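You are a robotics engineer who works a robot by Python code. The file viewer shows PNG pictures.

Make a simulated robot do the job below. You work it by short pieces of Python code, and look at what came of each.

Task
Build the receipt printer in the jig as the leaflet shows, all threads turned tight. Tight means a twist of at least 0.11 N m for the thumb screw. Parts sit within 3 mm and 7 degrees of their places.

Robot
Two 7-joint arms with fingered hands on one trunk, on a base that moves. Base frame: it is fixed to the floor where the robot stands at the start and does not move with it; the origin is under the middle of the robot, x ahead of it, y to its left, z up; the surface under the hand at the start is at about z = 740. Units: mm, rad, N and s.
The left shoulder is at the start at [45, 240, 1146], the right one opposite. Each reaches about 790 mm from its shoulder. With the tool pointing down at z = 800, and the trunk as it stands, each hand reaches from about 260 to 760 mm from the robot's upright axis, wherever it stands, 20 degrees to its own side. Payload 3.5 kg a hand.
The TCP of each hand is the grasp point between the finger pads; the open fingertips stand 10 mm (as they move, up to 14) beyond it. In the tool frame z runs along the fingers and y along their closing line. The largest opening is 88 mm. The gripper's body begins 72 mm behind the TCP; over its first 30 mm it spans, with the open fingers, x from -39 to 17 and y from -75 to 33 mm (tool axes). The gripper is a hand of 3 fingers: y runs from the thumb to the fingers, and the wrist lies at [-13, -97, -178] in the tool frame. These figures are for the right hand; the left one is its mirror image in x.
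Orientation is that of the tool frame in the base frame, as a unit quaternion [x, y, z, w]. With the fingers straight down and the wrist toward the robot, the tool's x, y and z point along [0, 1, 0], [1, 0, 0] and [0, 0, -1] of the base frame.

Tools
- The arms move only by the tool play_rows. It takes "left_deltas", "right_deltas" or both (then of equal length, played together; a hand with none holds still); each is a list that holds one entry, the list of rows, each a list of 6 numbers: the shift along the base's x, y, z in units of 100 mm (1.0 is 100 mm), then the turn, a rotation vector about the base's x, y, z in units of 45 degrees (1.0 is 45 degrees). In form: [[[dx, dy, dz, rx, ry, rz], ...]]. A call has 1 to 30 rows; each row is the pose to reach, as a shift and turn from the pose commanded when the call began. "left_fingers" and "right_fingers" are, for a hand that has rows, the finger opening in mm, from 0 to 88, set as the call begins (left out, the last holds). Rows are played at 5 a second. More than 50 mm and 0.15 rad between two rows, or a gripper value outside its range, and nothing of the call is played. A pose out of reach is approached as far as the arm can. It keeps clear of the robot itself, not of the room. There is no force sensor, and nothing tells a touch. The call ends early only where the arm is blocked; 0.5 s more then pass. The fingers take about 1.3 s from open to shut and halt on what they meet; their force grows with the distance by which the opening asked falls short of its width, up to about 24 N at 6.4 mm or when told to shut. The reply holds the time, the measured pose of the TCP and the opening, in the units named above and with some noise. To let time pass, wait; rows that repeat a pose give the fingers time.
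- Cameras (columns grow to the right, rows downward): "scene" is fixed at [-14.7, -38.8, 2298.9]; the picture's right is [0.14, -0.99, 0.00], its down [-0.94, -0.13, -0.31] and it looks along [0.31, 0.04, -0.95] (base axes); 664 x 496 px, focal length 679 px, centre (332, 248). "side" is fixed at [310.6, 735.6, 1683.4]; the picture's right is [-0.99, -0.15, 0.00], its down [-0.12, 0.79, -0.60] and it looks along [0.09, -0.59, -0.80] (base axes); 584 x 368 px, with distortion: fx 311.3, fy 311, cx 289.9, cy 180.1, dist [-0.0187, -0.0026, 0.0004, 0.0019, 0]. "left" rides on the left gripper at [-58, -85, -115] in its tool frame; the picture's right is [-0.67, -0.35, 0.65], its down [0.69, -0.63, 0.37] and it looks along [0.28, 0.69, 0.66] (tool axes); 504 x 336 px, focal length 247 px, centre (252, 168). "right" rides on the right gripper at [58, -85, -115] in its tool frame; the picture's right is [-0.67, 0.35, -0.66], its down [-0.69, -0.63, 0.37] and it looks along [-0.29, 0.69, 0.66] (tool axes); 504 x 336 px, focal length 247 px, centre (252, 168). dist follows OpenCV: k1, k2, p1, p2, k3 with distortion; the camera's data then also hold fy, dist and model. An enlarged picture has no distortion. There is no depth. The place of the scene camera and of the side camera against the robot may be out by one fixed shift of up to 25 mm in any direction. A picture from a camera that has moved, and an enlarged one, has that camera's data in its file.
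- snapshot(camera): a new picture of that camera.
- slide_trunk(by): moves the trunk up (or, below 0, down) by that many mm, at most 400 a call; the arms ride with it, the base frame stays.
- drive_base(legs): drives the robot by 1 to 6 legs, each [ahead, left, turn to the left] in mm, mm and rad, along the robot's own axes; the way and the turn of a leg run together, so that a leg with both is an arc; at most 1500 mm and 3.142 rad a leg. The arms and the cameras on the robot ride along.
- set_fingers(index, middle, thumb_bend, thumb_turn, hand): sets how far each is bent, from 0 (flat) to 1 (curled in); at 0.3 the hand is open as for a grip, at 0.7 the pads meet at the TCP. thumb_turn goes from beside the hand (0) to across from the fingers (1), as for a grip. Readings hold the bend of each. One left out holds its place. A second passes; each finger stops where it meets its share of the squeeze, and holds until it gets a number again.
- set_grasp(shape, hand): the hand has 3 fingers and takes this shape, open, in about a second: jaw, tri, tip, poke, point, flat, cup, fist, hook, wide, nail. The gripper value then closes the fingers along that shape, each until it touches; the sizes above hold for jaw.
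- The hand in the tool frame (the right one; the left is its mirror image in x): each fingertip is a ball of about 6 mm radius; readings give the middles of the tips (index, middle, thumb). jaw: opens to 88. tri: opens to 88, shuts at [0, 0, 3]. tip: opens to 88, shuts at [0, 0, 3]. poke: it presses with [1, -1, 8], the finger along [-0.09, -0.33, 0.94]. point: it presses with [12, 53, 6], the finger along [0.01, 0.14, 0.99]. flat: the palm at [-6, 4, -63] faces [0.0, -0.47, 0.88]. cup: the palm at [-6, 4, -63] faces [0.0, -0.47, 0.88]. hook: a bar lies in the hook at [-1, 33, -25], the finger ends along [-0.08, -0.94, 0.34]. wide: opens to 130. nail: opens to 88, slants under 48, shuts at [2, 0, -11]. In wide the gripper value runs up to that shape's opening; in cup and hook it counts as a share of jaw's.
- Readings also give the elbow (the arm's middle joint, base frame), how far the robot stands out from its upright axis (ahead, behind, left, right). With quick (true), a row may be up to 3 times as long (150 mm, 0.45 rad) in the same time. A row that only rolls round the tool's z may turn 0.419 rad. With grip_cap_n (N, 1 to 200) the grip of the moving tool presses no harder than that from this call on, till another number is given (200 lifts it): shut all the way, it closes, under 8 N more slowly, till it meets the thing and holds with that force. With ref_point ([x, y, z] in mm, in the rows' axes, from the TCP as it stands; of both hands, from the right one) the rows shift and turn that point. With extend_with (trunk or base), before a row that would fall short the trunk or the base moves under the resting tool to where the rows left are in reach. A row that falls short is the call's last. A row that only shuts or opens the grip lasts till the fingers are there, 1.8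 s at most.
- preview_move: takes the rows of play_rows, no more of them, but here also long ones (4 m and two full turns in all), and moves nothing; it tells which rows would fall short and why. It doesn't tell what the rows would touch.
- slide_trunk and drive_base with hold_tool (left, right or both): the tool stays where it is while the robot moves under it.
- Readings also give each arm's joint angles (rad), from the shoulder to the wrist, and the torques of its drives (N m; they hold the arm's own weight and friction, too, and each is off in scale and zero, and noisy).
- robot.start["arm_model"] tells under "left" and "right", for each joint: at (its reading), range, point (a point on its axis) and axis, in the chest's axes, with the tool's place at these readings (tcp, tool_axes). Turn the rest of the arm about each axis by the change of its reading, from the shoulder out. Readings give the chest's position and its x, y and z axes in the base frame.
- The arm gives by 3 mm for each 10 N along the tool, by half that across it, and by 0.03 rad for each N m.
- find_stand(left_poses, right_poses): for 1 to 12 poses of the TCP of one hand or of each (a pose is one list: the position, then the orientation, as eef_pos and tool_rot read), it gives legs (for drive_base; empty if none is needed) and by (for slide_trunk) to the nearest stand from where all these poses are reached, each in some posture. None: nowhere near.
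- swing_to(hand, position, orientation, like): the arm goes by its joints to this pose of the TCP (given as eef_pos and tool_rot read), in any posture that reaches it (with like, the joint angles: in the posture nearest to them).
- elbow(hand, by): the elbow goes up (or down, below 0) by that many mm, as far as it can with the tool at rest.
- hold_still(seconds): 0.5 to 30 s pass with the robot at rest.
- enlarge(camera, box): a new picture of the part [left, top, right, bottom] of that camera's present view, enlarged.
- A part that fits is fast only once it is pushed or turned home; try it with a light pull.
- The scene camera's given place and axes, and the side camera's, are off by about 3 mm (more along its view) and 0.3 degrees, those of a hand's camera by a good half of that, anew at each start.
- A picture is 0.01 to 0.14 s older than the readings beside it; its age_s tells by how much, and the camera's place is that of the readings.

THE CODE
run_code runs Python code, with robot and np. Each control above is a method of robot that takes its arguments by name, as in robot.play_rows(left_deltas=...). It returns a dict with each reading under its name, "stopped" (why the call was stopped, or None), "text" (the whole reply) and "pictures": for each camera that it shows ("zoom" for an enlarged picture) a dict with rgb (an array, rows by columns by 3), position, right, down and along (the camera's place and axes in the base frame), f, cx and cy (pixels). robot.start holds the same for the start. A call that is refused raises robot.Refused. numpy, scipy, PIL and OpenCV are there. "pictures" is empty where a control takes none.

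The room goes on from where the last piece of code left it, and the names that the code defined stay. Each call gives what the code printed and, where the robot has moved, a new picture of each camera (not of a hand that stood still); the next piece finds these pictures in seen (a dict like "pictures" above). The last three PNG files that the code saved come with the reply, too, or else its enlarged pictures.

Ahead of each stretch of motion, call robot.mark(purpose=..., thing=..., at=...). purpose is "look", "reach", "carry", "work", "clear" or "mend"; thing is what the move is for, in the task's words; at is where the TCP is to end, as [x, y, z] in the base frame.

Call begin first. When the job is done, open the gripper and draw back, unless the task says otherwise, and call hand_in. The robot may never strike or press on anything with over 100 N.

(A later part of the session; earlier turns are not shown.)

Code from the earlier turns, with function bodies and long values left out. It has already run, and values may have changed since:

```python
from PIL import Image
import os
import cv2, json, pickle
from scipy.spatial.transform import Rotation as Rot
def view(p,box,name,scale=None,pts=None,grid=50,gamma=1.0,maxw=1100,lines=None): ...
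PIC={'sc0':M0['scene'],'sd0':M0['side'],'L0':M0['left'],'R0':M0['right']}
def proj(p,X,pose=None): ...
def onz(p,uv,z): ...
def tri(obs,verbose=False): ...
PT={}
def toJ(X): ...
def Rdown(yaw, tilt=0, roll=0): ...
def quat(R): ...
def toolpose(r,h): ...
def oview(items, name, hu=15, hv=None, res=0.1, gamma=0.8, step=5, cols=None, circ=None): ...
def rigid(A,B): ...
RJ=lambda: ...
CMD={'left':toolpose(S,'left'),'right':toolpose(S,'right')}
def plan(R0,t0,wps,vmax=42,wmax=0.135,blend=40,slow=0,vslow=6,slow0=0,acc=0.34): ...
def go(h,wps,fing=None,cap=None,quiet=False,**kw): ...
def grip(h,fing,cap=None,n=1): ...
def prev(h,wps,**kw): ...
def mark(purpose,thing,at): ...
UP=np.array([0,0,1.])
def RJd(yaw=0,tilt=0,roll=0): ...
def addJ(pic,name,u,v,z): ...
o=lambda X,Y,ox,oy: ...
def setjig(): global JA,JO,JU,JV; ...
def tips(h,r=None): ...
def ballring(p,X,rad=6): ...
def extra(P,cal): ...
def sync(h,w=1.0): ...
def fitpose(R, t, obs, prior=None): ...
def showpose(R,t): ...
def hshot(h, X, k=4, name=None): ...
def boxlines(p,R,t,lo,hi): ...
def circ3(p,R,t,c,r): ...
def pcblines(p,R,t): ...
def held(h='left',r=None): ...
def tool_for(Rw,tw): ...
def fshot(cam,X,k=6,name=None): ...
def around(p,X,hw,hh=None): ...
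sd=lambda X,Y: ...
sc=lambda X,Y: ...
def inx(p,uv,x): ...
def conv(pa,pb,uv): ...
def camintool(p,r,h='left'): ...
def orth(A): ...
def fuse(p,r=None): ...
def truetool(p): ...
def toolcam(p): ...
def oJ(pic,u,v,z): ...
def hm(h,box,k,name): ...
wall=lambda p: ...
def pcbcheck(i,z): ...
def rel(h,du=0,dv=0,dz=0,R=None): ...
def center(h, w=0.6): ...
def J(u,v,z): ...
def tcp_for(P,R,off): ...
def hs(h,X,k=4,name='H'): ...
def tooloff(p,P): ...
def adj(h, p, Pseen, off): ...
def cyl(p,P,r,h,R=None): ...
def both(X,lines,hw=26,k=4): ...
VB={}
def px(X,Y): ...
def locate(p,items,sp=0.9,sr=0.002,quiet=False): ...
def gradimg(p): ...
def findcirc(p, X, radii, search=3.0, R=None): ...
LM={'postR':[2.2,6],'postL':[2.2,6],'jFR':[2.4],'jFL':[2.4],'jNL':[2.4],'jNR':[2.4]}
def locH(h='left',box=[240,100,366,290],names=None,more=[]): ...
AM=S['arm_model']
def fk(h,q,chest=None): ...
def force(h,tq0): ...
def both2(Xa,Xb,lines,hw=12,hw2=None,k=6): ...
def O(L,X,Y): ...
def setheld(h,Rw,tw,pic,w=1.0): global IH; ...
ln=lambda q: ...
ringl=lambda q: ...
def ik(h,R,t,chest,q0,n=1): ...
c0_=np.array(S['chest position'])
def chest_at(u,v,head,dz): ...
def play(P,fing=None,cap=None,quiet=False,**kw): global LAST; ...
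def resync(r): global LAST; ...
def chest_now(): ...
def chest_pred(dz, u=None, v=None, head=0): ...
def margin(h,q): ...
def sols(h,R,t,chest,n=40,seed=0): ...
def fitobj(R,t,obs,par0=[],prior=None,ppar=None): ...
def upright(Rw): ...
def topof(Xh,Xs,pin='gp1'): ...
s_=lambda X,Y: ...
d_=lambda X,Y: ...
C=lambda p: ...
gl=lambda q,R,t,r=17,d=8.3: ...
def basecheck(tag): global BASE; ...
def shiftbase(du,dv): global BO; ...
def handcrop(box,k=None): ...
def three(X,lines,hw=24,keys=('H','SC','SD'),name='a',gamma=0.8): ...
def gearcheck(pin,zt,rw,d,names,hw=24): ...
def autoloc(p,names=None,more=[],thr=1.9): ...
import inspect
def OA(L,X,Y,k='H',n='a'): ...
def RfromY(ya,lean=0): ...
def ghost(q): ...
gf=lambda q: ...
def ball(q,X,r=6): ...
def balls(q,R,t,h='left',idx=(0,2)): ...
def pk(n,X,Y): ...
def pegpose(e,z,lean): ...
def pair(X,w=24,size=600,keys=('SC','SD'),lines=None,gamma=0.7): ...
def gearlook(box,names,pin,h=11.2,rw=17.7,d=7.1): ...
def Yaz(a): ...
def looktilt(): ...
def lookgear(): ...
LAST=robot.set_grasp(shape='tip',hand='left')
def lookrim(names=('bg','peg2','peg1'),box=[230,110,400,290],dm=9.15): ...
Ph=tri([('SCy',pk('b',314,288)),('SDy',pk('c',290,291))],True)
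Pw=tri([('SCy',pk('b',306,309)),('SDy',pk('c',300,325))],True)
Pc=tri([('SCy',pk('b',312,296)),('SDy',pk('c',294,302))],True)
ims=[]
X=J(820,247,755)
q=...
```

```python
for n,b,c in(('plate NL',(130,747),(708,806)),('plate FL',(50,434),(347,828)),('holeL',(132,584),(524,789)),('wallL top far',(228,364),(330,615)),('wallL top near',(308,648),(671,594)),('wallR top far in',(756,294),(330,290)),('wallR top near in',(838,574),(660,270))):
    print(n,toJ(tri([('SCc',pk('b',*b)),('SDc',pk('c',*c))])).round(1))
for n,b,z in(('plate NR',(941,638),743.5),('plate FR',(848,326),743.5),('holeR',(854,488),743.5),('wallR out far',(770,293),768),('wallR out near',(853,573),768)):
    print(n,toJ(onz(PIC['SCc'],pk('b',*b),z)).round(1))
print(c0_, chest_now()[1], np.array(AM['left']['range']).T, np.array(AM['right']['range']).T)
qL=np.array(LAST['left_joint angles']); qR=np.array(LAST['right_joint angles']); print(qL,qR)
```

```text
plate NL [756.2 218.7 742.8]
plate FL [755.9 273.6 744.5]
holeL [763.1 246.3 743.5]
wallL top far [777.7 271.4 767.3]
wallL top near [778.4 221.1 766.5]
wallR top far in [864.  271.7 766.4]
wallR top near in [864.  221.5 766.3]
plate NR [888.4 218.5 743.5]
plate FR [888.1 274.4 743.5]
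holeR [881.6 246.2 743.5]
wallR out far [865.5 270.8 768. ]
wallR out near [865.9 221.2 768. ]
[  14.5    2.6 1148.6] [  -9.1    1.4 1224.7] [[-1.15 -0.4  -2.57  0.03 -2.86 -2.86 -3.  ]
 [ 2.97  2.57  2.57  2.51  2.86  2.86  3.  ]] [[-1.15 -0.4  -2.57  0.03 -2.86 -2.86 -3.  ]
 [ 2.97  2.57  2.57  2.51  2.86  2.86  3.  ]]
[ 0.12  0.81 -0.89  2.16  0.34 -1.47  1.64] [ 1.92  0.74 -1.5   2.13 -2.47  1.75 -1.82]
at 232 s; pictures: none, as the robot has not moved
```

```python
PT['yg']=J(730.9,338.1,748.9); PT['cr']=J(822.3,246.3,743.3)
Yt=J(730.9,338.1,742); Ct=J(822.3,246.3,756)
def margin(h,q):
    lo,hi=np.array(AM[h]['range']).T; return np.minimum(q-lo,hi-q).min()
for u in(700,760,820):
  for hd in(0,-15):
    for dz in(-60,-150):
        ch=chest_at(u,-385,JA+np.radians(hd),dz)
        o=[]
        for yaw in(0,-25):
            e,q=ik('left',RJd(yaw),Yt,ch,qL,3); o.append('L%d e%.0f q4 %.2f m%.2f'%(yaw,e,q[3],margin('left',q)))
        for yaw in(90,):
            e,q=ik('right',RJd(yaw),Ct,ch,qL*[1,1,1,1,1,1,1],4); o.append('R%d e%.0f q4 %.2f m%.2f'%(yaw,e,q[3],margin('right',q)))
        print(u,hd,dz,o)
print(robot.find_stand(left_poses=[list(Yt)+list(quat(RJd(-20)))],right_poses=[list(Ct)+list(quat(RJd(90)))])['text'])
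```

```text
700 0 -60 ['L0 e41 q4 0.20 m0.16', 'L-25 e39 q4 0.20 m0.16', 'R90 e4 q4 0.20 m0.16']
700 0 -150 ['L0 e22 q4 0.20 m0.16', 'L-25 e21 q4 0.20 m0.16', 'R90 e0 q4 0.62 m0.58']
700 -15 -60 ['L0 e0 q4 0.66 m0.63', 'L-25 e0 q4 0.69 m0.65', 'R90 e55 q4 0.20 m0.16']
700 -15 -150 ['L0 e0 q4 0.91 m0.79', 'L-25 e0 q4 0.93 m0.88', 'R90 e41 q4 0.20 m0.04']
760 0 -60 ['L0 e21 q4 0.20 m0.16', 'L-25 e23 q4 0.20 m0.16', 'R90 e8 q4 0.20 m0.16']
760 0 -150 ['L0 e3 q4 0.20 m0.16', 'L-25 e4 q4 0.20 m0.16', 'R90 e0 q4 0.54 m0.50']
760 -15 -60 ['L0 e0 q4 0.91 m0.87', 'L-25 e0 q4 0.88 m0.85', 'R90 e60 q4 0.20 m0.16']
760 -15 -150 ['L0 e0 q4 1.09 m0.94', 'L-25 e0 q4 1.07 m1.00', 'R90 e45 q4 0.20 m0.08']
820 0 -60 ['L0 e6 q4 0.20 m0.16', 'L-25 e12 q4 0.19 m0.16', 'R90 e17 q4 0.20 m0.16']
820 0 -150 ['L0 e0 q4 0.62 m0.58', 'L-25 e0 q4 0.51 m0.47', 'R90 e1 q4 0.20 m0.14']
820 -15 -60 ['L0 e0 q4 1.04 m1.00', 'L-25 e0 q4 0.98 m0.94', 'R90 e69 q4 0.20 m0.07']
820 -15 -150 ['L0 e0 q4 1.21 m1.08', 'L-25 e0 q4 1.15 m1.12', 'R90 e54 q4 0.20 m0.08']
legs: [[225.0, -525.0, 0.0]]
by: -300.0
at 232 s; pictures: scene, side
```

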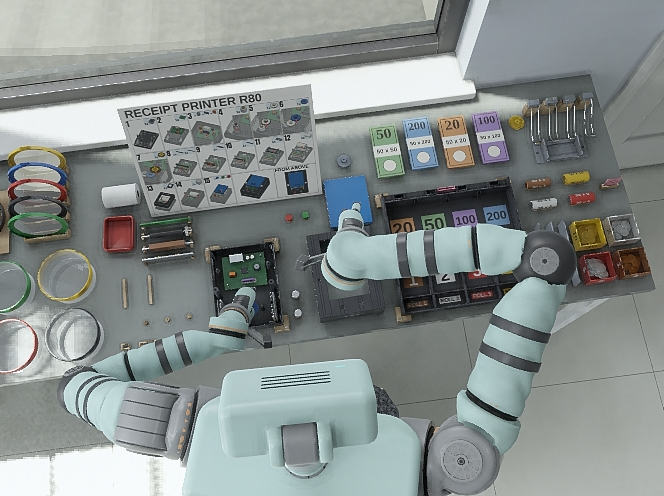

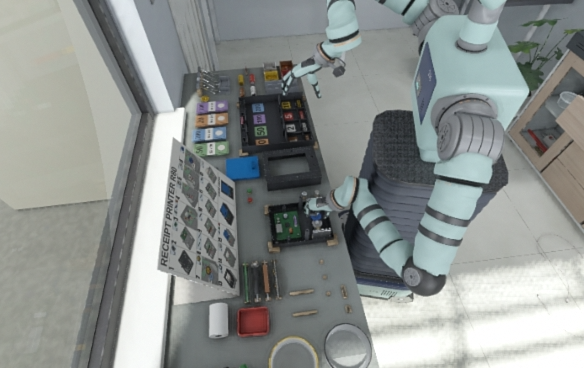

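```python
ch0=chest_now()
def chest_bow(u,v,head,dz):
    # chest for a trunk height dz from the start, with the forward bow seen so far (0.31 mm per mm down)
    R,c=chest_at(u,v,head,dz); f=Rot.from_euler('z',head).as_matrix()[:,0]; return R,c+f*(-dz*0.2)
chR=chest_bow(740,-390,JA-np.radians(5),-130)
for nm,h,R,t,ch in(('yellow','left',RJd(-10),Yt,chR),('cradle','right',RJd(90),Ct,chR),('cradle lean','right',RfromY(Yaz(180),-20),Ct,chR),('jig','right',RJd(90),J(0,45,797),ch0),('jig lean','right',RfromY(Yaz(180),-20),J(0,45,797),ch0),('jig hi','right',RJd(90),J(0,45,860),ch0)):
    e,q=ik(h,R,t,ch,qL,4); Rr,tt,ax,pt=fk(h,q,ch); print(nm,round(e,1),q.round(2),'elbow',toJ(pt[3]).round(),'wrist',toJ(pt[5]).round())
print(RJ().T@RfromY(Yaz(180),-20))
TL=np.array([470,190,1040.]); TR=np.array([470,-130,1060.])
for h,R,t in(('left',Rdown(0,0,0),TL),('right',Rdown(np.radians(80),0,0),TR)):
    e,q=ik(h,R,t,ch0,qL,4); print(h,round(e,1),q.round(2),fk(h,q,ch0)[3][3])
```

```text
yellow 0.0 [ 1.28  0.3  -0.72  0.83  0.93 -1.28  0.95] elbow [537.   9. 917.] wrist [702. 245. 920.]
cradle 0.0 [ 1.41  0.27 -0.71  0.51  2.06 -1.64 -0.82] elbow [988. -19. 953.] wrist [919. 259. 934.]
cradle lean 0.0 [ 1.29  0.57 -1.01  1.15  1.9  -1.09 -0.83] elbow [1080.  -41.  937.] wrist [919. 197. 927.]
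jig 20.5 [ 1.3  -0.36 -1.57  0.25  2.46 -0.97 -1.11] elbow [ 228. -192. 1106.] wrist [106.  37. 982.]
jig lean 0.0 [ 1.05 -0.2  -1.19  0.75  1.4  -0.75 -0.85] elbow [ 285. -202. 1057.] wrist [ 97.  -4. 968.]
jig hi 0.1 [ 1.33 -0.36 -0.94  0.3   1.87 -1.2  -0.91] elbow [ 229. -182. 1126.] wrist [  97.   58. 1038.]
[[-0.   -1.    0.  ]
 [-0.94  0.    0.34]
 [-0.34 -0.   -0.94]]
left 0.0 [ 0.82  0.89 -0.56  2.14  1.42 -2.06  1.69] [ 240.99  433.71 1109.51]
right 0.0 [ 1.14  1.02 -0.87  1.76  2.15 -1.38 -0.12] [ 272.21 -434.98 1192.19]
at 232 s; pictures: none, as the robot has not moved
```

```python
Rcr=RfromY(Yaz(180),-20)
chB=chest_at(40,-417,0,0); chB=(ch0[0],ch0[1]+(J(40,-417,0)-J(103,-417,0)))
q=qR.copy()
for nm,R,t,ch in(('ready',Rdown(np.radians(40),0,0),np.array([440,-70,1080.]),ch0),('ready',Rot.from_euler('z',np.radians(-11.5)).as_matrix()@Rcr,TR,ch0),('cradle',Rcr,Ct,chR),('back',Rcr,J(250,0,950),chB),('jig',Rcr,J(0,45,797),chB)):
    e,q=ik('right',R,t,ch,q,1); print(nm,round(e,1),q.round(2),round(margin('right',q),2),'elbow',toJ(fk('right',q,ch)[3][3]).round())
q=np.array([1.14,1.02,-0.87,1.76,2.15,-1.38,-0.12])
for nm,R,t,ch in(('ready',Rot.from_euler('z',np.radians(-11.5)).as_matrix()@Rcr,TR,ch0),('cradle',Rcr,Ct,chR),('back',Rcr,J(250,0,950),chB),('jig',Rcr,J(0,45,797),chB),('cover',RJd(0),J(230,-80,785),chB),('screw',RJd(0),J(112,-57,760),chB),('lid',RJd(0),J(268,140,765),chB)):
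    e,q=ik('right',R,t,ch,q,1); print(nm,round(e,1),q.round(2),round(margin('right',q),2),'elbow',toJ(fk('right',q,ch)[3][3]).round())
    if nm=='ready': qready=q.copy()
```

```text
ready 0.0 [ 1.69  1.09 -1.49  2.12 -2.18  1.03 -2.54] 0.39 elbow [ 577. -262. 1313.]
ready 0.0 [ 2.29  0.96 -2.53  1.91 -2.64 -0.39 -2.14] 0.04 elbow [ 514. -269. 1429.]
cradle 0.0 [ 1.96  0.47 -2.39  1.15 -2.57 -0.57 -1.96] 0.17 elbow [1007.  -17. 1098.]
back 0.0 [ 1.91  0.81 -2.3   1.78 -2.75 -0.31 -2.33] 0.11 elbow [ 452. -208. 1336.]
jig 0.0 [ 1.6  -0.08 -2.26  0.99 -2.66 -0.18 -2.17] 0.2 elbow [ 239. -146. 1174.]
ready 0.0 [ 1.02  1.04 -0.76  1.92  1.96 -1.29 -0.45] 0.59 elbow [ 607. -304. 1172.]
cradle 0.0 [ 1.23  0.52 -0.86  1.15  1.81 -1.2  -0.8 ] 0.92 elbow [1073.  -45.  918.]
back 0.0 [ 0.91  0.84 -0.89  1.78  1.84 -1.19 -0.76] 0.73 elbow [ 509. -285. 1109.]
jig 0.0 [ 1.01  0.03 -1.22  1.    1.42 -0.78 -0.8 ] 0.43 elbow [ 289. -202. 1048.]
cover 0.0 [ 0.11  0.28 -0.61  1.92  0.39 -1.41  0.85] 0.6 elbow [ 353. -440.  930.]
screw 0.0 [ 0.21  0.03 -0.81  1.64  0.14 -1.39  1.03] 0.43 elbow [ 281. -394.  927.]
lid 0.0 [ 0.84  0.12 -0.59  0.77  0.57 -0.88  0.57] 0.52 elbow [ 331. -228. 1023.]
at 232 s; pictures: none, as the robot has not moved
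```

```python
Rl=Rdown(0,0,0)
mark('reach','yellow gear',Yt)
w=[rel('left',dz=55),(J(10,10,900),CMD['left'][0]),(TL,Rl)]
r=prev('left',w,blend=35,slow0=12)
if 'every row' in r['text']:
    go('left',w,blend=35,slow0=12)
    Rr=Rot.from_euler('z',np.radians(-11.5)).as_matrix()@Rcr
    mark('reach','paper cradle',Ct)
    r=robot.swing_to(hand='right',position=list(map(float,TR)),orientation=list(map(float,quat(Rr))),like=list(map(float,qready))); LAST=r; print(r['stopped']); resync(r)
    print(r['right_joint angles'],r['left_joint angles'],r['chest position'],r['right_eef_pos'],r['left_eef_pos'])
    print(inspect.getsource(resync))
```

```text
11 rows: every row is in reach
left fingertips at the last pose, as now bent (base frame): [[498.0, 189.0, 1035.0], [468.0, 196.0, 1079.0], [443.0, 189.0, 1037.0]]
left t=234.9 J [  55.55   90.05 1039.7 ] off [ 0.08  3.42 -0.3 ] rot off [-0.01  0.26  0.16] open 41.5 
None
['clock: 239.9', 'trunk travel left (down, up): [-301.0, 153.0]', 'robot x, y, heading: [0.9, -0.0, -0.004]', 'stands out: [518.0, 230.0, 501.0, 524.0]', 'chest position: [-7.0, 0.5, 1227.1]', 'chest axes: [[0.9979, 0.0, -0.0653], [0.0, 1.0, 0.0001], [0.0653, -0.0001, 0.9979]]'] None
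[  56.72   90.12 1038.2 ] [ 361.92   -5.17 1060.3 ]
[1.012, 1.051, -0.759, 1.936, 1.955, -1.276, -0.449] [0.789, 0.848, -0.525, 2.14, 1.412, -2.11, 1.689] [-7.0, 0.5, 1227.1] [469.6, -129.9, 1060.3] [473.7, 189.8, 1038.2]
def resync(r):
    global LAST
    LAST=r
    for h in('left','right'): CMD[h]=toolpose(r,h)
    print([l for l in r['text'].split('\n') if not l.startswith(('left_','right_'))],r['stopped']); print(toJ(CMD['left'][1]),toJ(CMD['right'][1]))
at 240 s; pictures: scene, right, left, side
```

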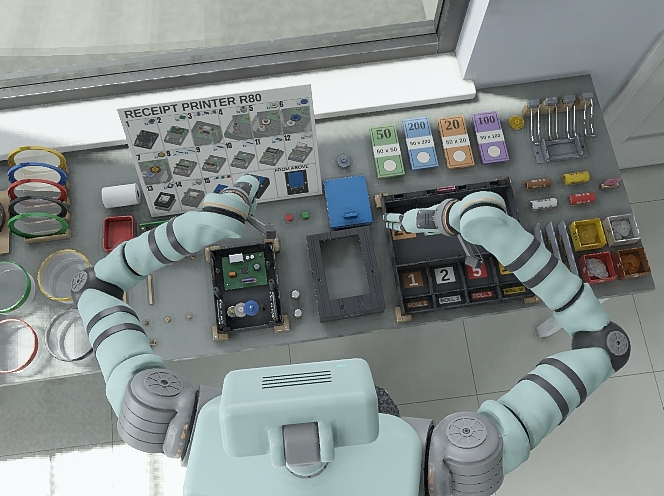

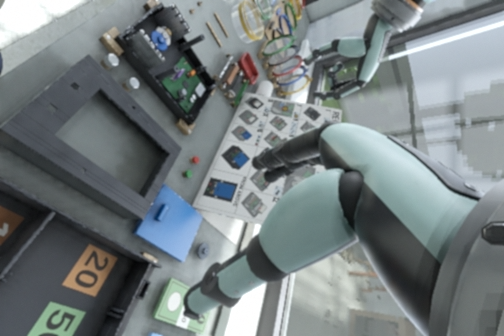

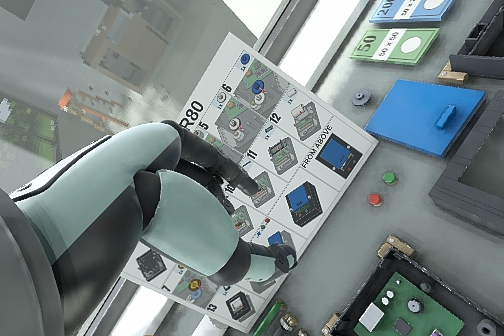

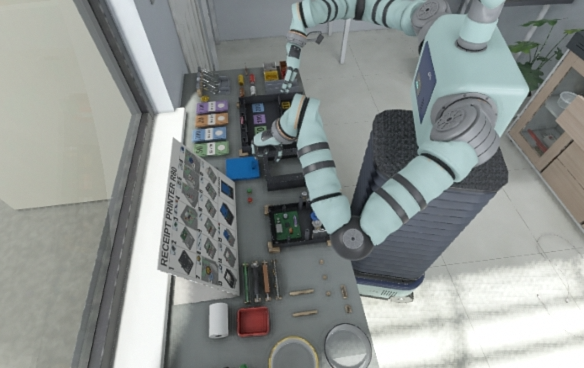

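```python
a=robot.enlarge(camera='scene',box=[500,270,664,400])['pictures']['zoom']; a['cam']='scene'; PIC['ft']=a
b=robot.enlarge(camera='side',box=[320,90,540,320])['pictures']['zoom']; b['cam']='side'; PIC['bs']=b
c=robot.enlarge(camera='side',box=[260,0,460,130])['pictures']['zoom']; c['cam']='side'; PIC['fl']=c
for k,n in(('ft','a'),('bs','b'),('fl','c')):
    q=PIC[k]; s_=view(q,[0,0,q['rgb'].shape[1],q['rgb'].shape[0]],n,scale=800/q['rgb'].shape[1],grid=0); VB[n]=(0,0,s_)
```

```text
at 240 s; pictures: a.png, b.png, c.png
```

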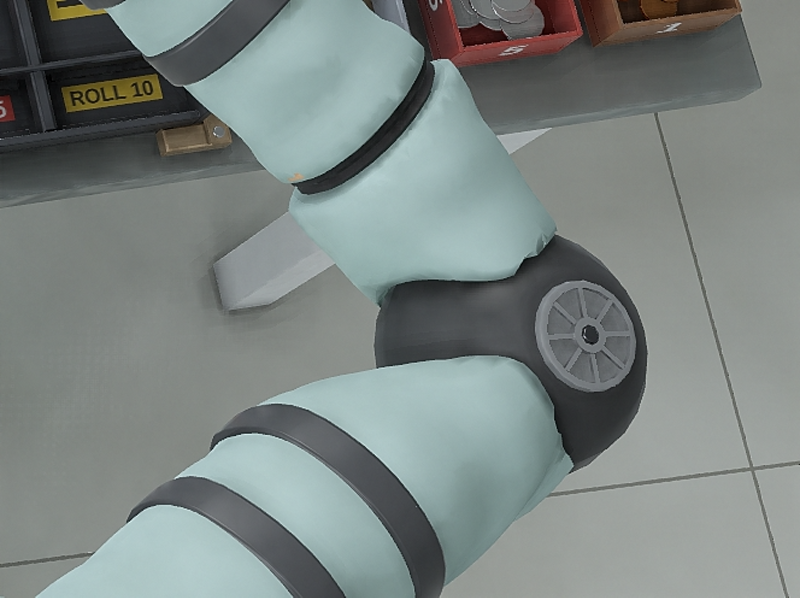

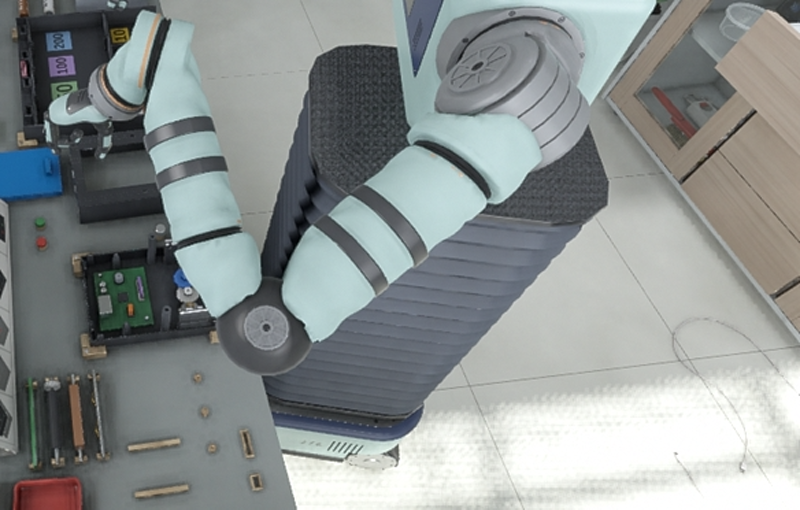

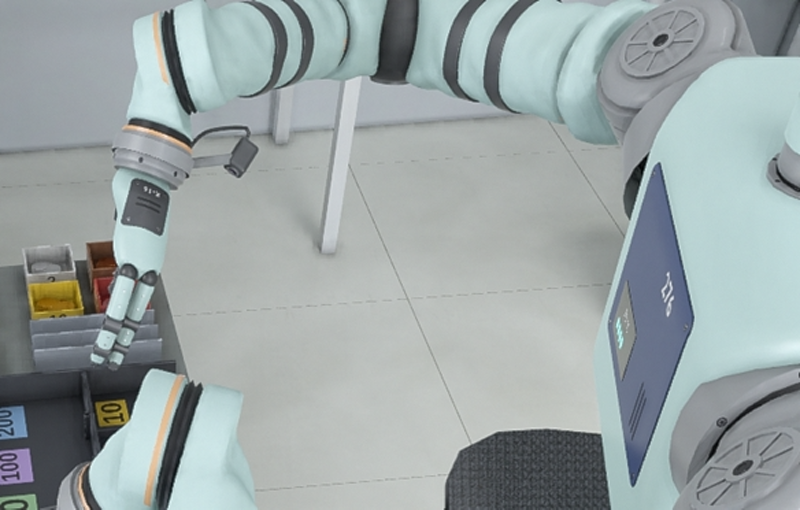

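```python
for xy in((228,310),(213,263),(270,304)): print('leg',toJ(onz(PIC['ft'],pk('a',*xy),0)).round())
print('other leg',toJ(onz(PIC['fl'],pk('c',328,253),0)).round())
for xy,z in(((398,468),10),((350,468),30),((283,452),60),((283,445),150),((422,415),250),((410,440),150)): print('base',z,onz(PIC['bs'],pk('b',*xy),z).round())
print(robot.start['text'][:1500] if 'text' in robot.start else robot.start.keys())
```

```text
leg [ 905. -108.    0.]
leg [902. -72.   0.]
leg [ 937. -108.    0.]
other leg [2053. -750.    0.]
base 10 [-236.  180.   10.]
base 30 [-118.  203.   30.]
base 60 [ 43. 200.  60.]
base 150 [ 59. 214. 150.]
base 250 [-215.  140.  250.]
base 150 [-220.  161.  150.]
clock: 0.0
left_eef_pos: [364.0, 426.1, 1055.1]
left_tool_rot: [0.707, 0.707, -0.001, 0.0]
left_opening: 87.6
left_shape: jaw
left_bend: [0.3, 0.3, 0.3, 0.97]
left_fingertips: [[-6.0, 48.8, 2.9], [9.1, 50.0, 2.7], [0.5, -49.2, 1.3]]
left_joint angles: [-0.387, 1.431, 0.894, 2.236, 1.922, -1.611, 0.962]
left_joint torques: [2.49, 9.06, 3.62, -0.04, -0.16, 0.24, 0.19]
left_elbow: [18.2, 542.6, 1132.5]
right_eef_pos: [405.4, -8.7, 1032.5]
right_tool_rot: [0.707, 0.707, -0.001, -0.001]
right_opening: 87.6
right_shape: jaw
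right_bend: [0.3, 0.3, 0.3, 0.97]
right_fingertips: [[4.7, 48.7, 1.7], [-8.6, 49.9, 2.7], [-0.2, -50.2, 1.6]]
right_joint angles: [2.012, 0.761, -1.478, 2.211, -2.475, 1.806, -1.778]
right_joint torques: [10.72, 2.33, 6.65, -1.22, -0.51, -0.24, -0.04]
right_elbow: [345.7, -298.7, 1283.0]
trunk travel left (down, up): [-225.0, 230.0]
robot x, y, heading: [0.9, -0.0, -0.004]
stands out: [469.0, 230.0, 605.0, 362.0]
chest position: [14.5, 2.6, 1148.6]
chest axes: [[0.9899, -0.0002, -0.1419], [0.0, 1.0, -0.0015], [0.142, 0.0015, 0.9899]]
at 240 s; pictures: none, as the robot has not moved
```

```python
for u,hd,dz in((700,-7,-110),(700,-7,-150),(700,-4,-130)):
    ch=chest_bow(u,-395,JA+np.radians(hd),dz)
    eL,q1=ik('left',RJd(-10),Yt,ch,qL,3); eR,q2=ik('right',Rcr,Ct,ch,qready,3); print(u,hd,dz,round(eL,1),q1.round(2),round(eR,1),q2.round(2))
def leg_to(u,v,head):
    x,y,th=LAST['robot x, y, heading']; T=J(u,v,0)[:2]-[x,y]; dth=head-th
    # straight way in the floor frame with the turn running along: chord of the arc
    k=1.0 if abs(dth)<1e-6 else (dth/2)/np.sin(dth/2)
    c,s=np.cos(-(th+dth/2)),np.sin(-(th+dth/2)); return [float(k*(c*T[0]-s*T[1])),float(k*(s*T[0]+c*T[1])),float(dth)]
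print(LAST['robot x, y, heading'],leg_to(700,-395,JA-np.radians(7)))
```

```text
700 -7 -110 0.0 [ 1.36  0.2  -0.77  0.59  0.9  -1.13  0.91] 0.0 [ 1.23  0.49 -0.86  1.01  1.89 -1.21 -0.98]
700 -7 -150 0.0 [ 1.32  0.24 -0.64  0.79  0.87 -1.35  0.98] 0.0 [ 1.25  0.54 -0.83  1.13  1.89 -1.28 -0.84]
700 -4 -130 0.0 [ 1.44  0.13 -0.8   0.49  0.96 -1.12  0.87] 0.0 [ 1.18  0.6  -0.82  1.16  1.86 -1.24 -0.86]
[0.9, -0.0, -0.004] [145.07999892042133, -579.7831313758627, 0.17164914047217178]
at 240 s; pictures: none, as the robot has not moved
```

```python
mark('reach','yellow gear and paper cradle',Yt)
r=robot.drive_base(legs=[leg_to(700,-395,JA-np.radians(7))]); resync(r)
x,y,th=r['robot x, y, heading']; print('stand',toJ(np.array([x,y,0])),np.degrees(th-JA))
if not r['stopped']:
    r=robot.slide_trunk(by=-190); resync(r); print(r['left_elbow'],r['right_elbow'])
```

```text
['clock: 243.5', 'trunk travel left (down, up): [-303.0, 152.0]', 'robot x, y, heading: [197.6, -574.1, 0.158]', 'stands out: [517.0, 253.0, 503.0, 523.0]', 'chest position: [187.0, -571.5, 1226.6]', 'chest axes: [[0.9851, 0.159, -0.065], [-0.1594, 0.9872, -0.0015], [0.0639, 0.0119, 0.9979]]'] None
[ 579.06   98.71 1038.9 ] [ 893.97   54.88 1060.4 ]
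stand [ 709.86 -392.77    0.  ] -7.552855024984313
['clock: 246.4', 'trunk travel left (down, up): [-113.0, 342.0]', 'robot x, y, heading: [197.6, -573.9, 0.158]', 'stands out: [516.0, 253.0, 543.0, 549.0]', 'chest position: [257.7, -560.2, 1025.2]', 'chest axes: [[0.9406, 0.1519, -0.3036], [-0.1594, 0.9872, 0.0], [0.2998, 0.0484, 0.9528]]'] None
[578.44  98.37 850.7 ] [894.99  54.47 872.2 ]
[414.5, -49.8, 1002.1] [563.5, -996.8, 996.1]
at 246 s; pictures: scene, right, left, side
```

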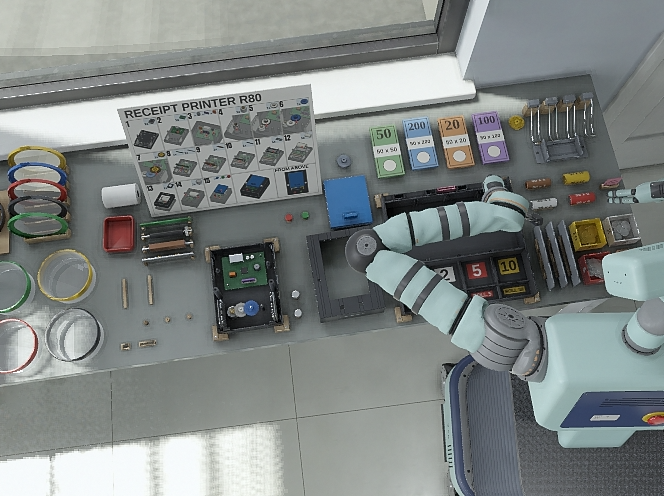

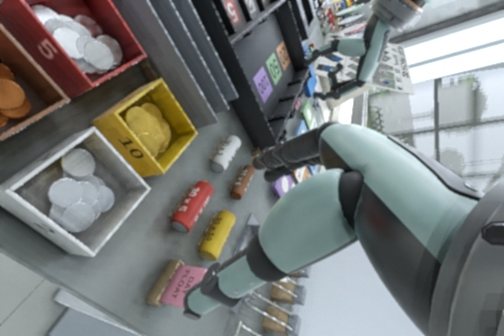

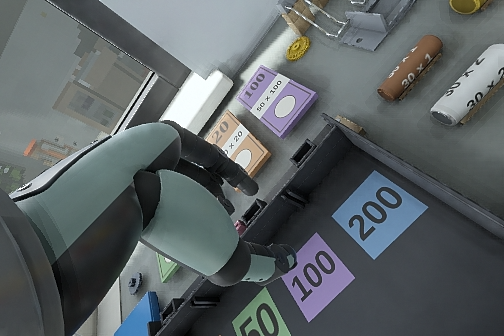

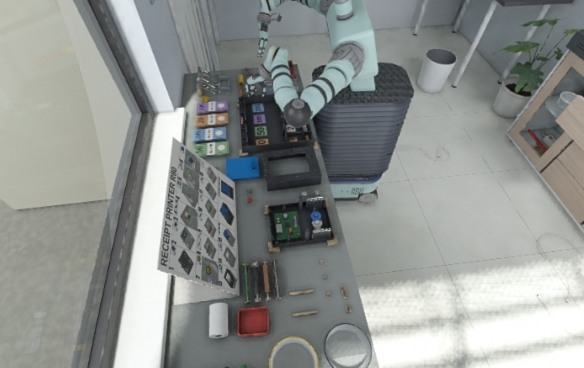

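```python
for nm,X in dict(mech=J(0,-58,795),back=J(0,45,780),bars=J(-175,145,758),roll=J(-275,255,765),lid=J(268,183,760),scr=J(112,-57,765),btn=J(140,160,757),sign=J(900,160,765)).items():
    fshot('scene',X,name='c_'+nm); fshot('side',X,name='d_'+nm)
fshot('scene',J(230,-6,790),k=4,name='c_cov'); fshot('side',J(230,-6,790),k=5,name='d_cov')
pair(J(900,160,765),w=60,keys=('c_sign','d_sign'))
three(J(0,-58,790),lambda q:[],hw=75,keys=('c_mech','d_mech'))
```

```text
at 246 s; pictures: bc.png, a.png
```

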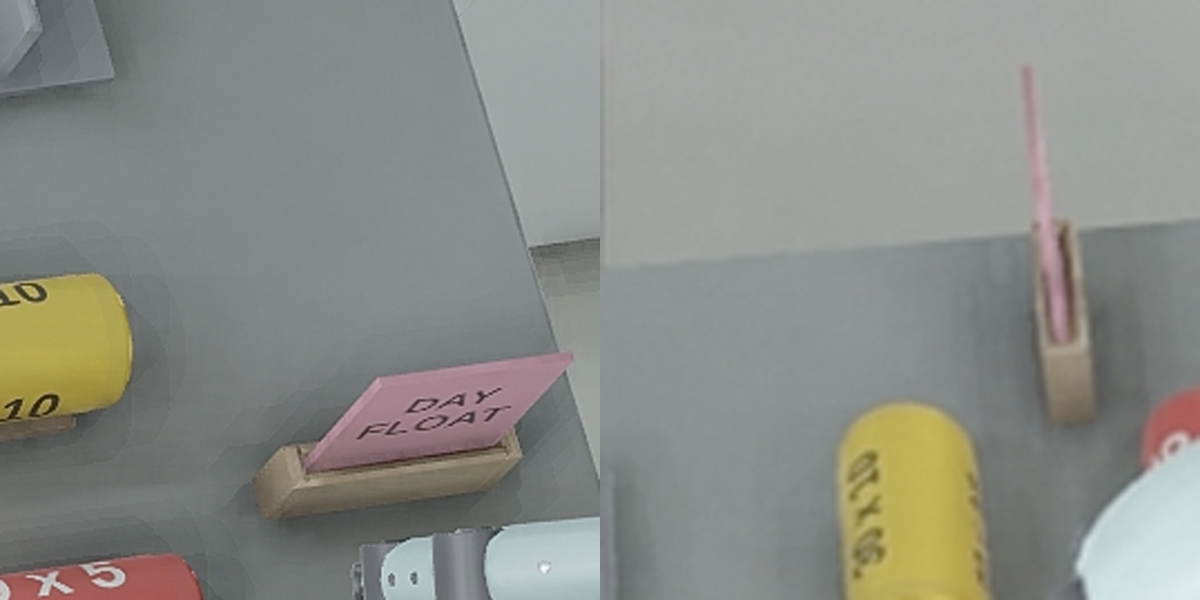

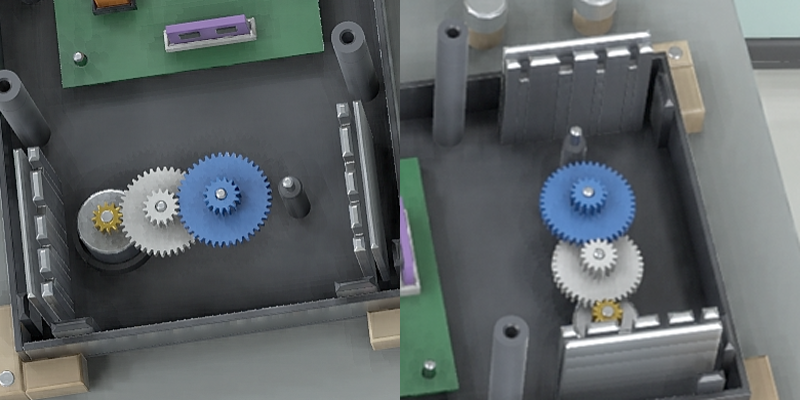

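```python
print('sign top',toJ(tri([('c_sign',pk('b',570,352)),('d_sign',pk('c',427,67))])))
mark('reach','paper cradle',Ct)
LAST=robot.set_grasp(shape='wide',hand='right'); print(LAST['right_fingertips'],LAST['right_opening'])
Hc=J(822.3,246.3,756)+UP*38
w=[(J(840,200,835),Rcr),(Hc,Rcr)]
r=prev('right',w,blend=30,slow=10,vslow=10)
if 'every row' in r['text']:
    go('right',w,fing=108,cap=200,blend=30,slow=10,vslow=10); print(LAST['right_fingertips'],LAST['right_joint angles'])
    R_,t_=toolpose(LAST,'right')
    fshot('scene',Hc,name='SC'); fshot('side',Hc,name='SD')
    pair(Hc-UP*15,w=95,lines=lambda q:balls(q,R_,t_,'right',(0,1,2)))
```

```text
sign top [932.57 133.06 790.91]
[[5.0, 71.2, -12.1], [-8.6, 69.9, -9.7], [-0.3, -70.0, -12.0]] 128.2
9 rows: every row is in reach
right fingertips at the last pose, as now bent (base frame): [[814.0, -435.0, 802.0], [827.0, -432.0, 805.0], [859.0, -569.0, 803.0]]
right t=249.7 J [822.95 243.65 790.8 ] off [ 0.65 -2.65 -3.2 ] rot off [-0.33  0.04 -0.03] open 107.8 
[[5.1, 59.4, -4.1], [-8.8, 60.7, -2.3], [-0.4, -58.9, -4.3]] [1.405, 0.663, -0.857, 1.316, 1.873, -1.264, -0.7]
at 250 s; pictures: scene, right, side, bc.png
```

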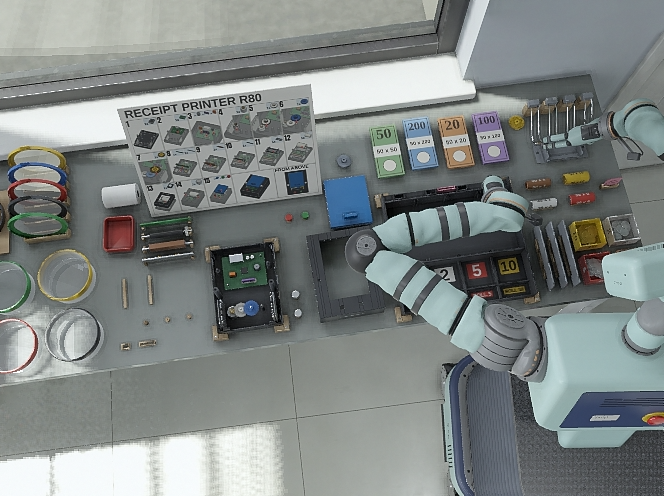

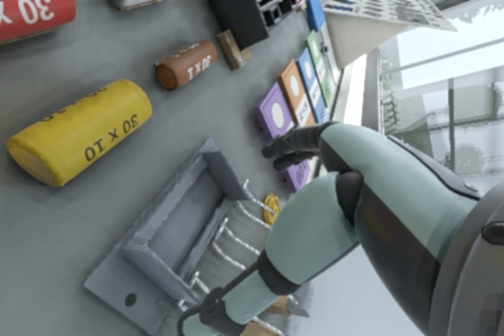

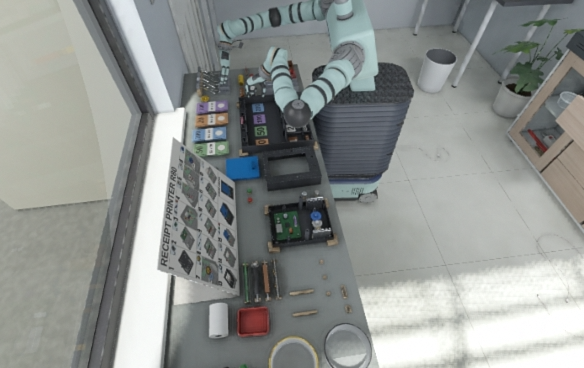

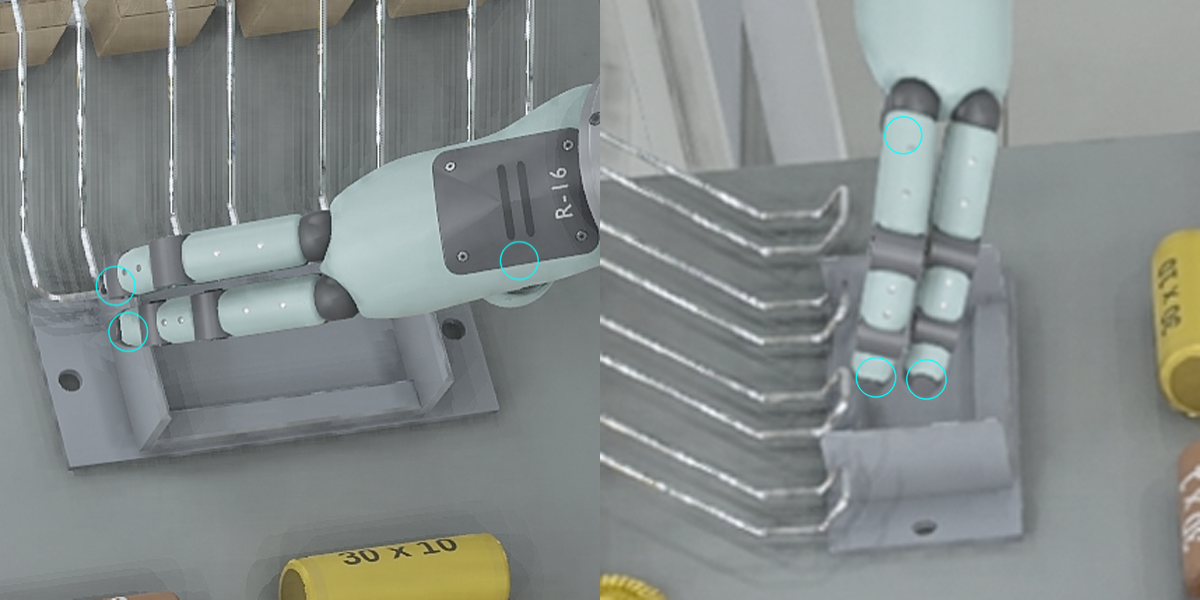

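```python
TQR=np.array(LAST['right_joint torques'])
go('right',[rel('right',du=-0.5,dv=0.5,dz=-32.5)],vmax=14,slow=6)
print(force('right',TQR))
grip('right',0,8); print(LAST['right_fingertips'],force('right',TQR))
R_,t_=toolpose(LAST,'right'); X=PT['cr']+UP*15
fshot('scene',X,name='SC'); fshot('side',X,name='SD')
def crl(q,R,t):
    L=[]
    for pts in([(-66,-28,0),(66,-28,0),(66,28,0),(-66,28,0),(-66,-28,0)],[(-44.2,-25,0),(-44.2,-25,23.2),(-44.2,25,23.2),(-44.2,25,0)],[(44.2,-25,0),(44.2,-25,23.2),(44.2,25,23.2),(44.2,25,0)]):
        L.append(proj(q,np.array(pts,float)@R.T+t))
    return L+[circ3(q,R,t,(s*59.2,0,0),3.4) for s in(-1,1)]
pair(X,w=85,lines=lambda q:balls(q,R_,t_,'right',(0,1,2))+crl(q,RJ(),PT['cr']))
```

```text
right t=251.3 J [823.78 246.43 760.  ] off [ 1.98 -0.37 -1.5 ] rot off [-0.33  0.04 -0.03] open 107.8 
[ 0.99 -0.8   1.18]
right t=254.1 J [823.6  246.17 760.  ] off [ 1.8  -0.63 -1.5 ] rot off [-0.31  0.14  0.11] open 85.5 
[[4.9, 52.4, -0.2], [-8.5, 50.8, 2.5], [-0.6, -47.9, 2.7]] [-2.   -0.76  2.28]
at 254 s; pictures: scene, right, side, bc.png
```

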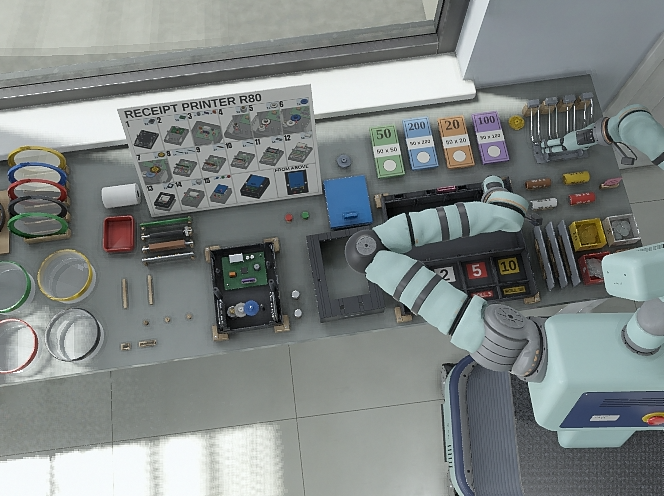

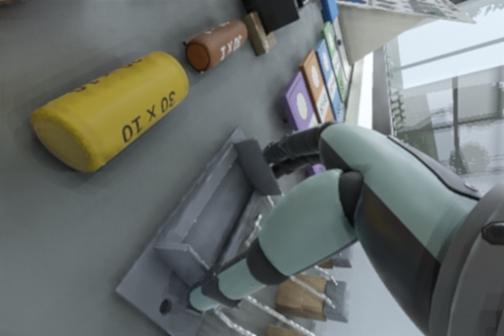

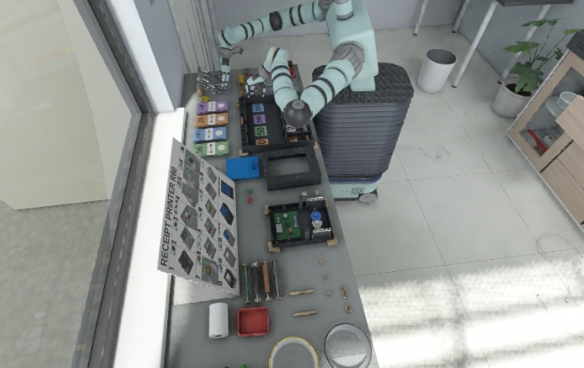

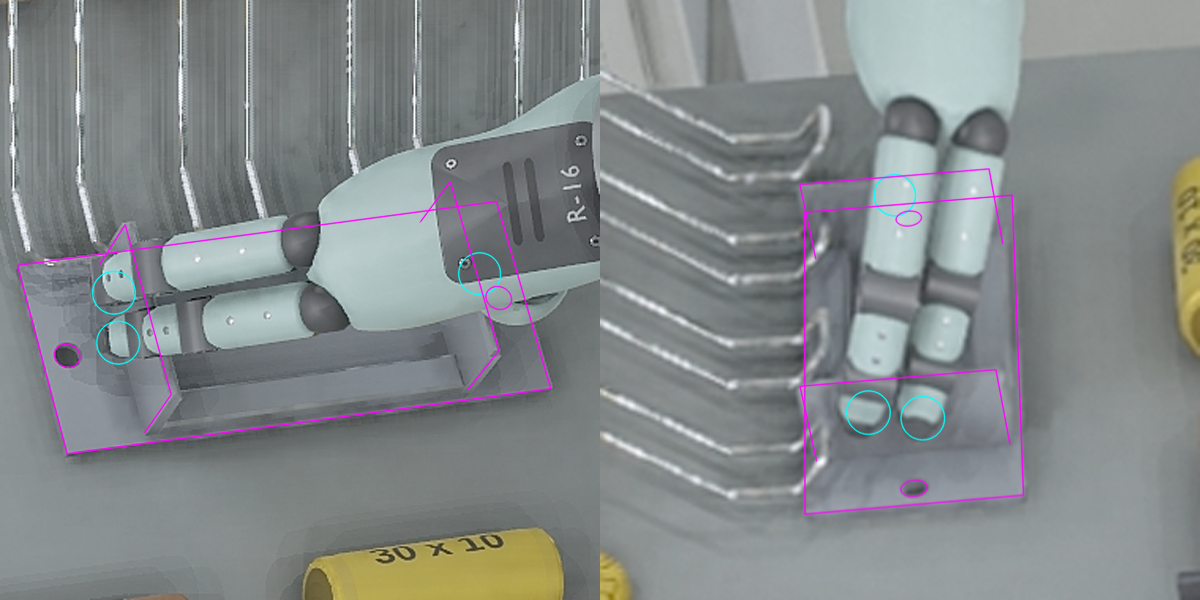

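```python
Rc,tc=CMD['right']; R_,t_=toolpose(LAST,'right'); IHR=(R_.T@RJ(),R_.T@(PT['cr']-t_-JV*1.2))
mark('carry','paper cradle',J(880,60,875))
go('right',[rel('right',dv=-17,dz=1.5),rel('right',dv=-21,dz=35)],vmax=9,blend=4,acc=0.6)
print(force('right',TQR),LAST['right_fingertips'])
R_,t_=toolpose(LAST,'right'); Rw,tw=R_@IHR[0],R_@IHR[1]+t_
fshot('scene',tw,name='SC'); fshot('side',tw,name='SD')
pair(tw+UP*10,w=85,lines=lambda q:crl(q,Rw,tw))
```

```text
right t=256.0 J [822.99 226.63 793.1 ] off [ 1.19  0.83 -3.4 ] rot off [-0.2   0.14 -0.01] open 88.3 
[ 0.2  -0.78  0.12] [[5.4, 52.1, 1.6], [-8.5, 50.8, 2.5], [1.6, -49.3, 2.4]]
at 256 s; pictures: scene, right, side, bc.png
```

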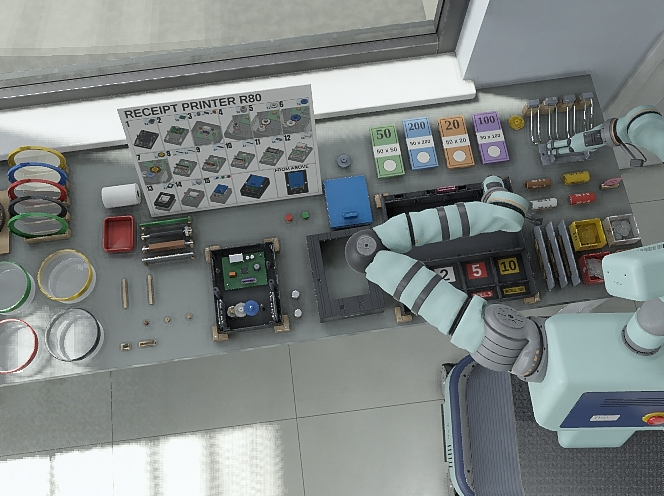

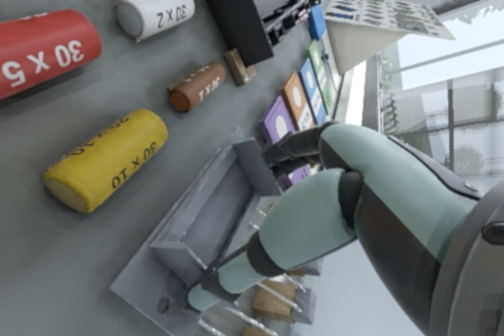

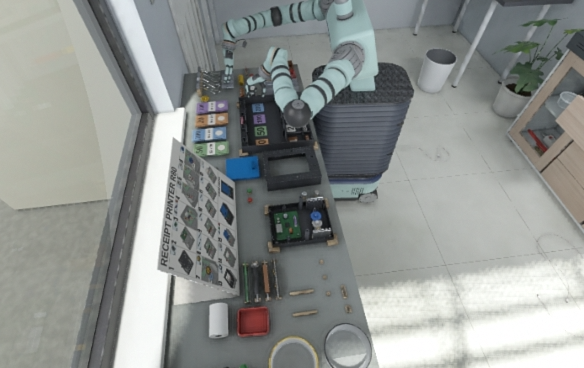

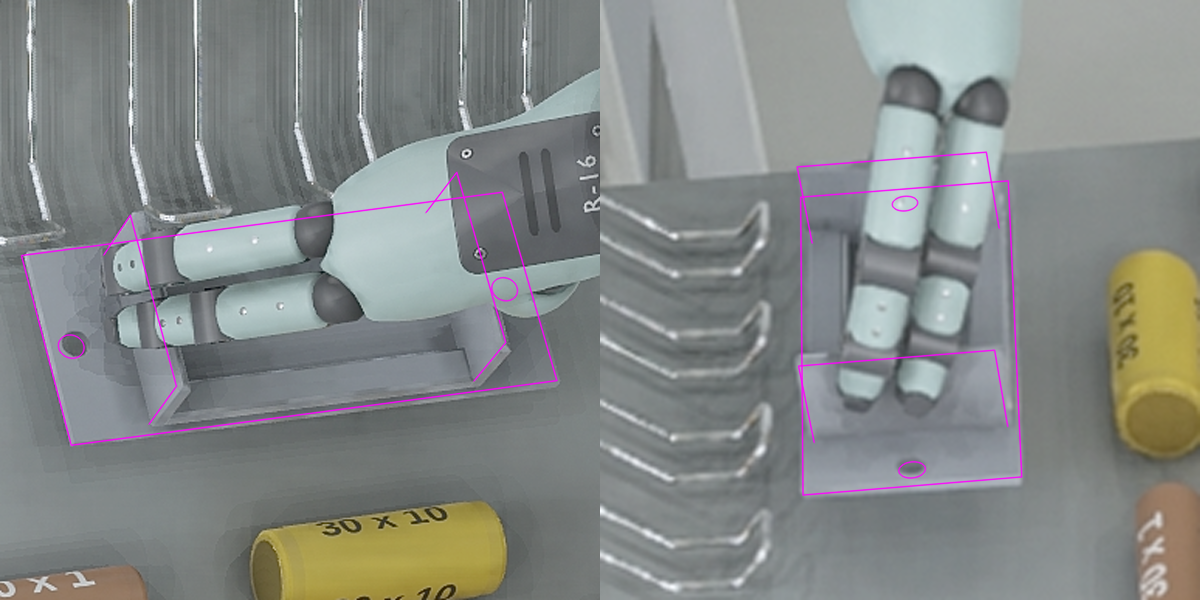

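```python
LAST=robot.set_grasp(shape='nail',hand='left')
Ry=RJd(5); P=PT['yg']
G=P.copy(); G[2]=741.5; G=G-Ry@np.array([-2.5,-1,0])
mark('reach','yellow gear',G)
wl=[(J(700,300,835),Ry),(G+UP*45,Ry),(G+UP*14,Ry)]
wr=[(J(850,170,860),Rcr),(J(900,60,880),Rcr)]
r1=prev('left',wl,blend=30,slow=10,vslow=8); r2=prev('right',wr,blend=30,vmax=25)
if 'every row' in r1['text'] and 'every row' in r2['text']:
    play({'left':plan(*CMD['left'],wl,blend=30,slow=10,vslow=8),'right':plan(*CMD['right'],wr,blend=30,vmax=25)},{'left':23})
    print(LAST['left_fingertips'],LAST['right_fingertips'],LAST['left_joint angles'])
    LM['yg']=[2.2,6]
    R_,t_=toolpose(LAST,'left')
    fshot('scene',P,name='SC'); fshot('side',P,name='SD'); hs('left',P,3.5)
    yl=lambda q,R,t:[circ3(q,R,t,(0,0,0),6),circ3(q,R,t,(0,0,0),2.2),circ3(q,R,t,(0,0,-4.6),20.2)]
    three(P+UP*3,lambda q:yl(q,RJ(),P)+balls(q,R_,t_),hw=38)
```

```text
12 rows: every row is in reach
left fingertips at the last pose, as now bent (base frame): [[951.0, -366.0, 752.0], [900.0, -378.0, 794.0], [858.0, -402.0, 753.0]]
12 rows: every row is in reach
right fingertips at the last pose, as now bent (base frame): [[667.0, -579.0, 875.0], [681.0, -576.0, 878.0], [701.0, -675.0, 876.0]]
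left t=260.7 J [728.68 340.43 751.7 ] off [ 0.36  1.55 -3.8 ] rot off [-0.02 -0.16 -0.42] open 23.2 
right t=260.7 J [901.55  59.3  878.7 ] off [ 1.55 -0.7  -1.3 ] rot off [-0.18  0.25  0.01] open 84.7 
[[-1.9, 18.2, -9.5], [7.6, -3.4, -38.8], [-2.0, -18.0, -12.2]] [[5.8, 53.1, -0.1], [-9.8, 51.2, 3.4], [1.1, -46.3, 1.6]] [1.522, 0.449, -1.0, 1.007, 1.063, -1.492, 1.541]
at 261 s; pictures: scene, right, left, side, a.png
```

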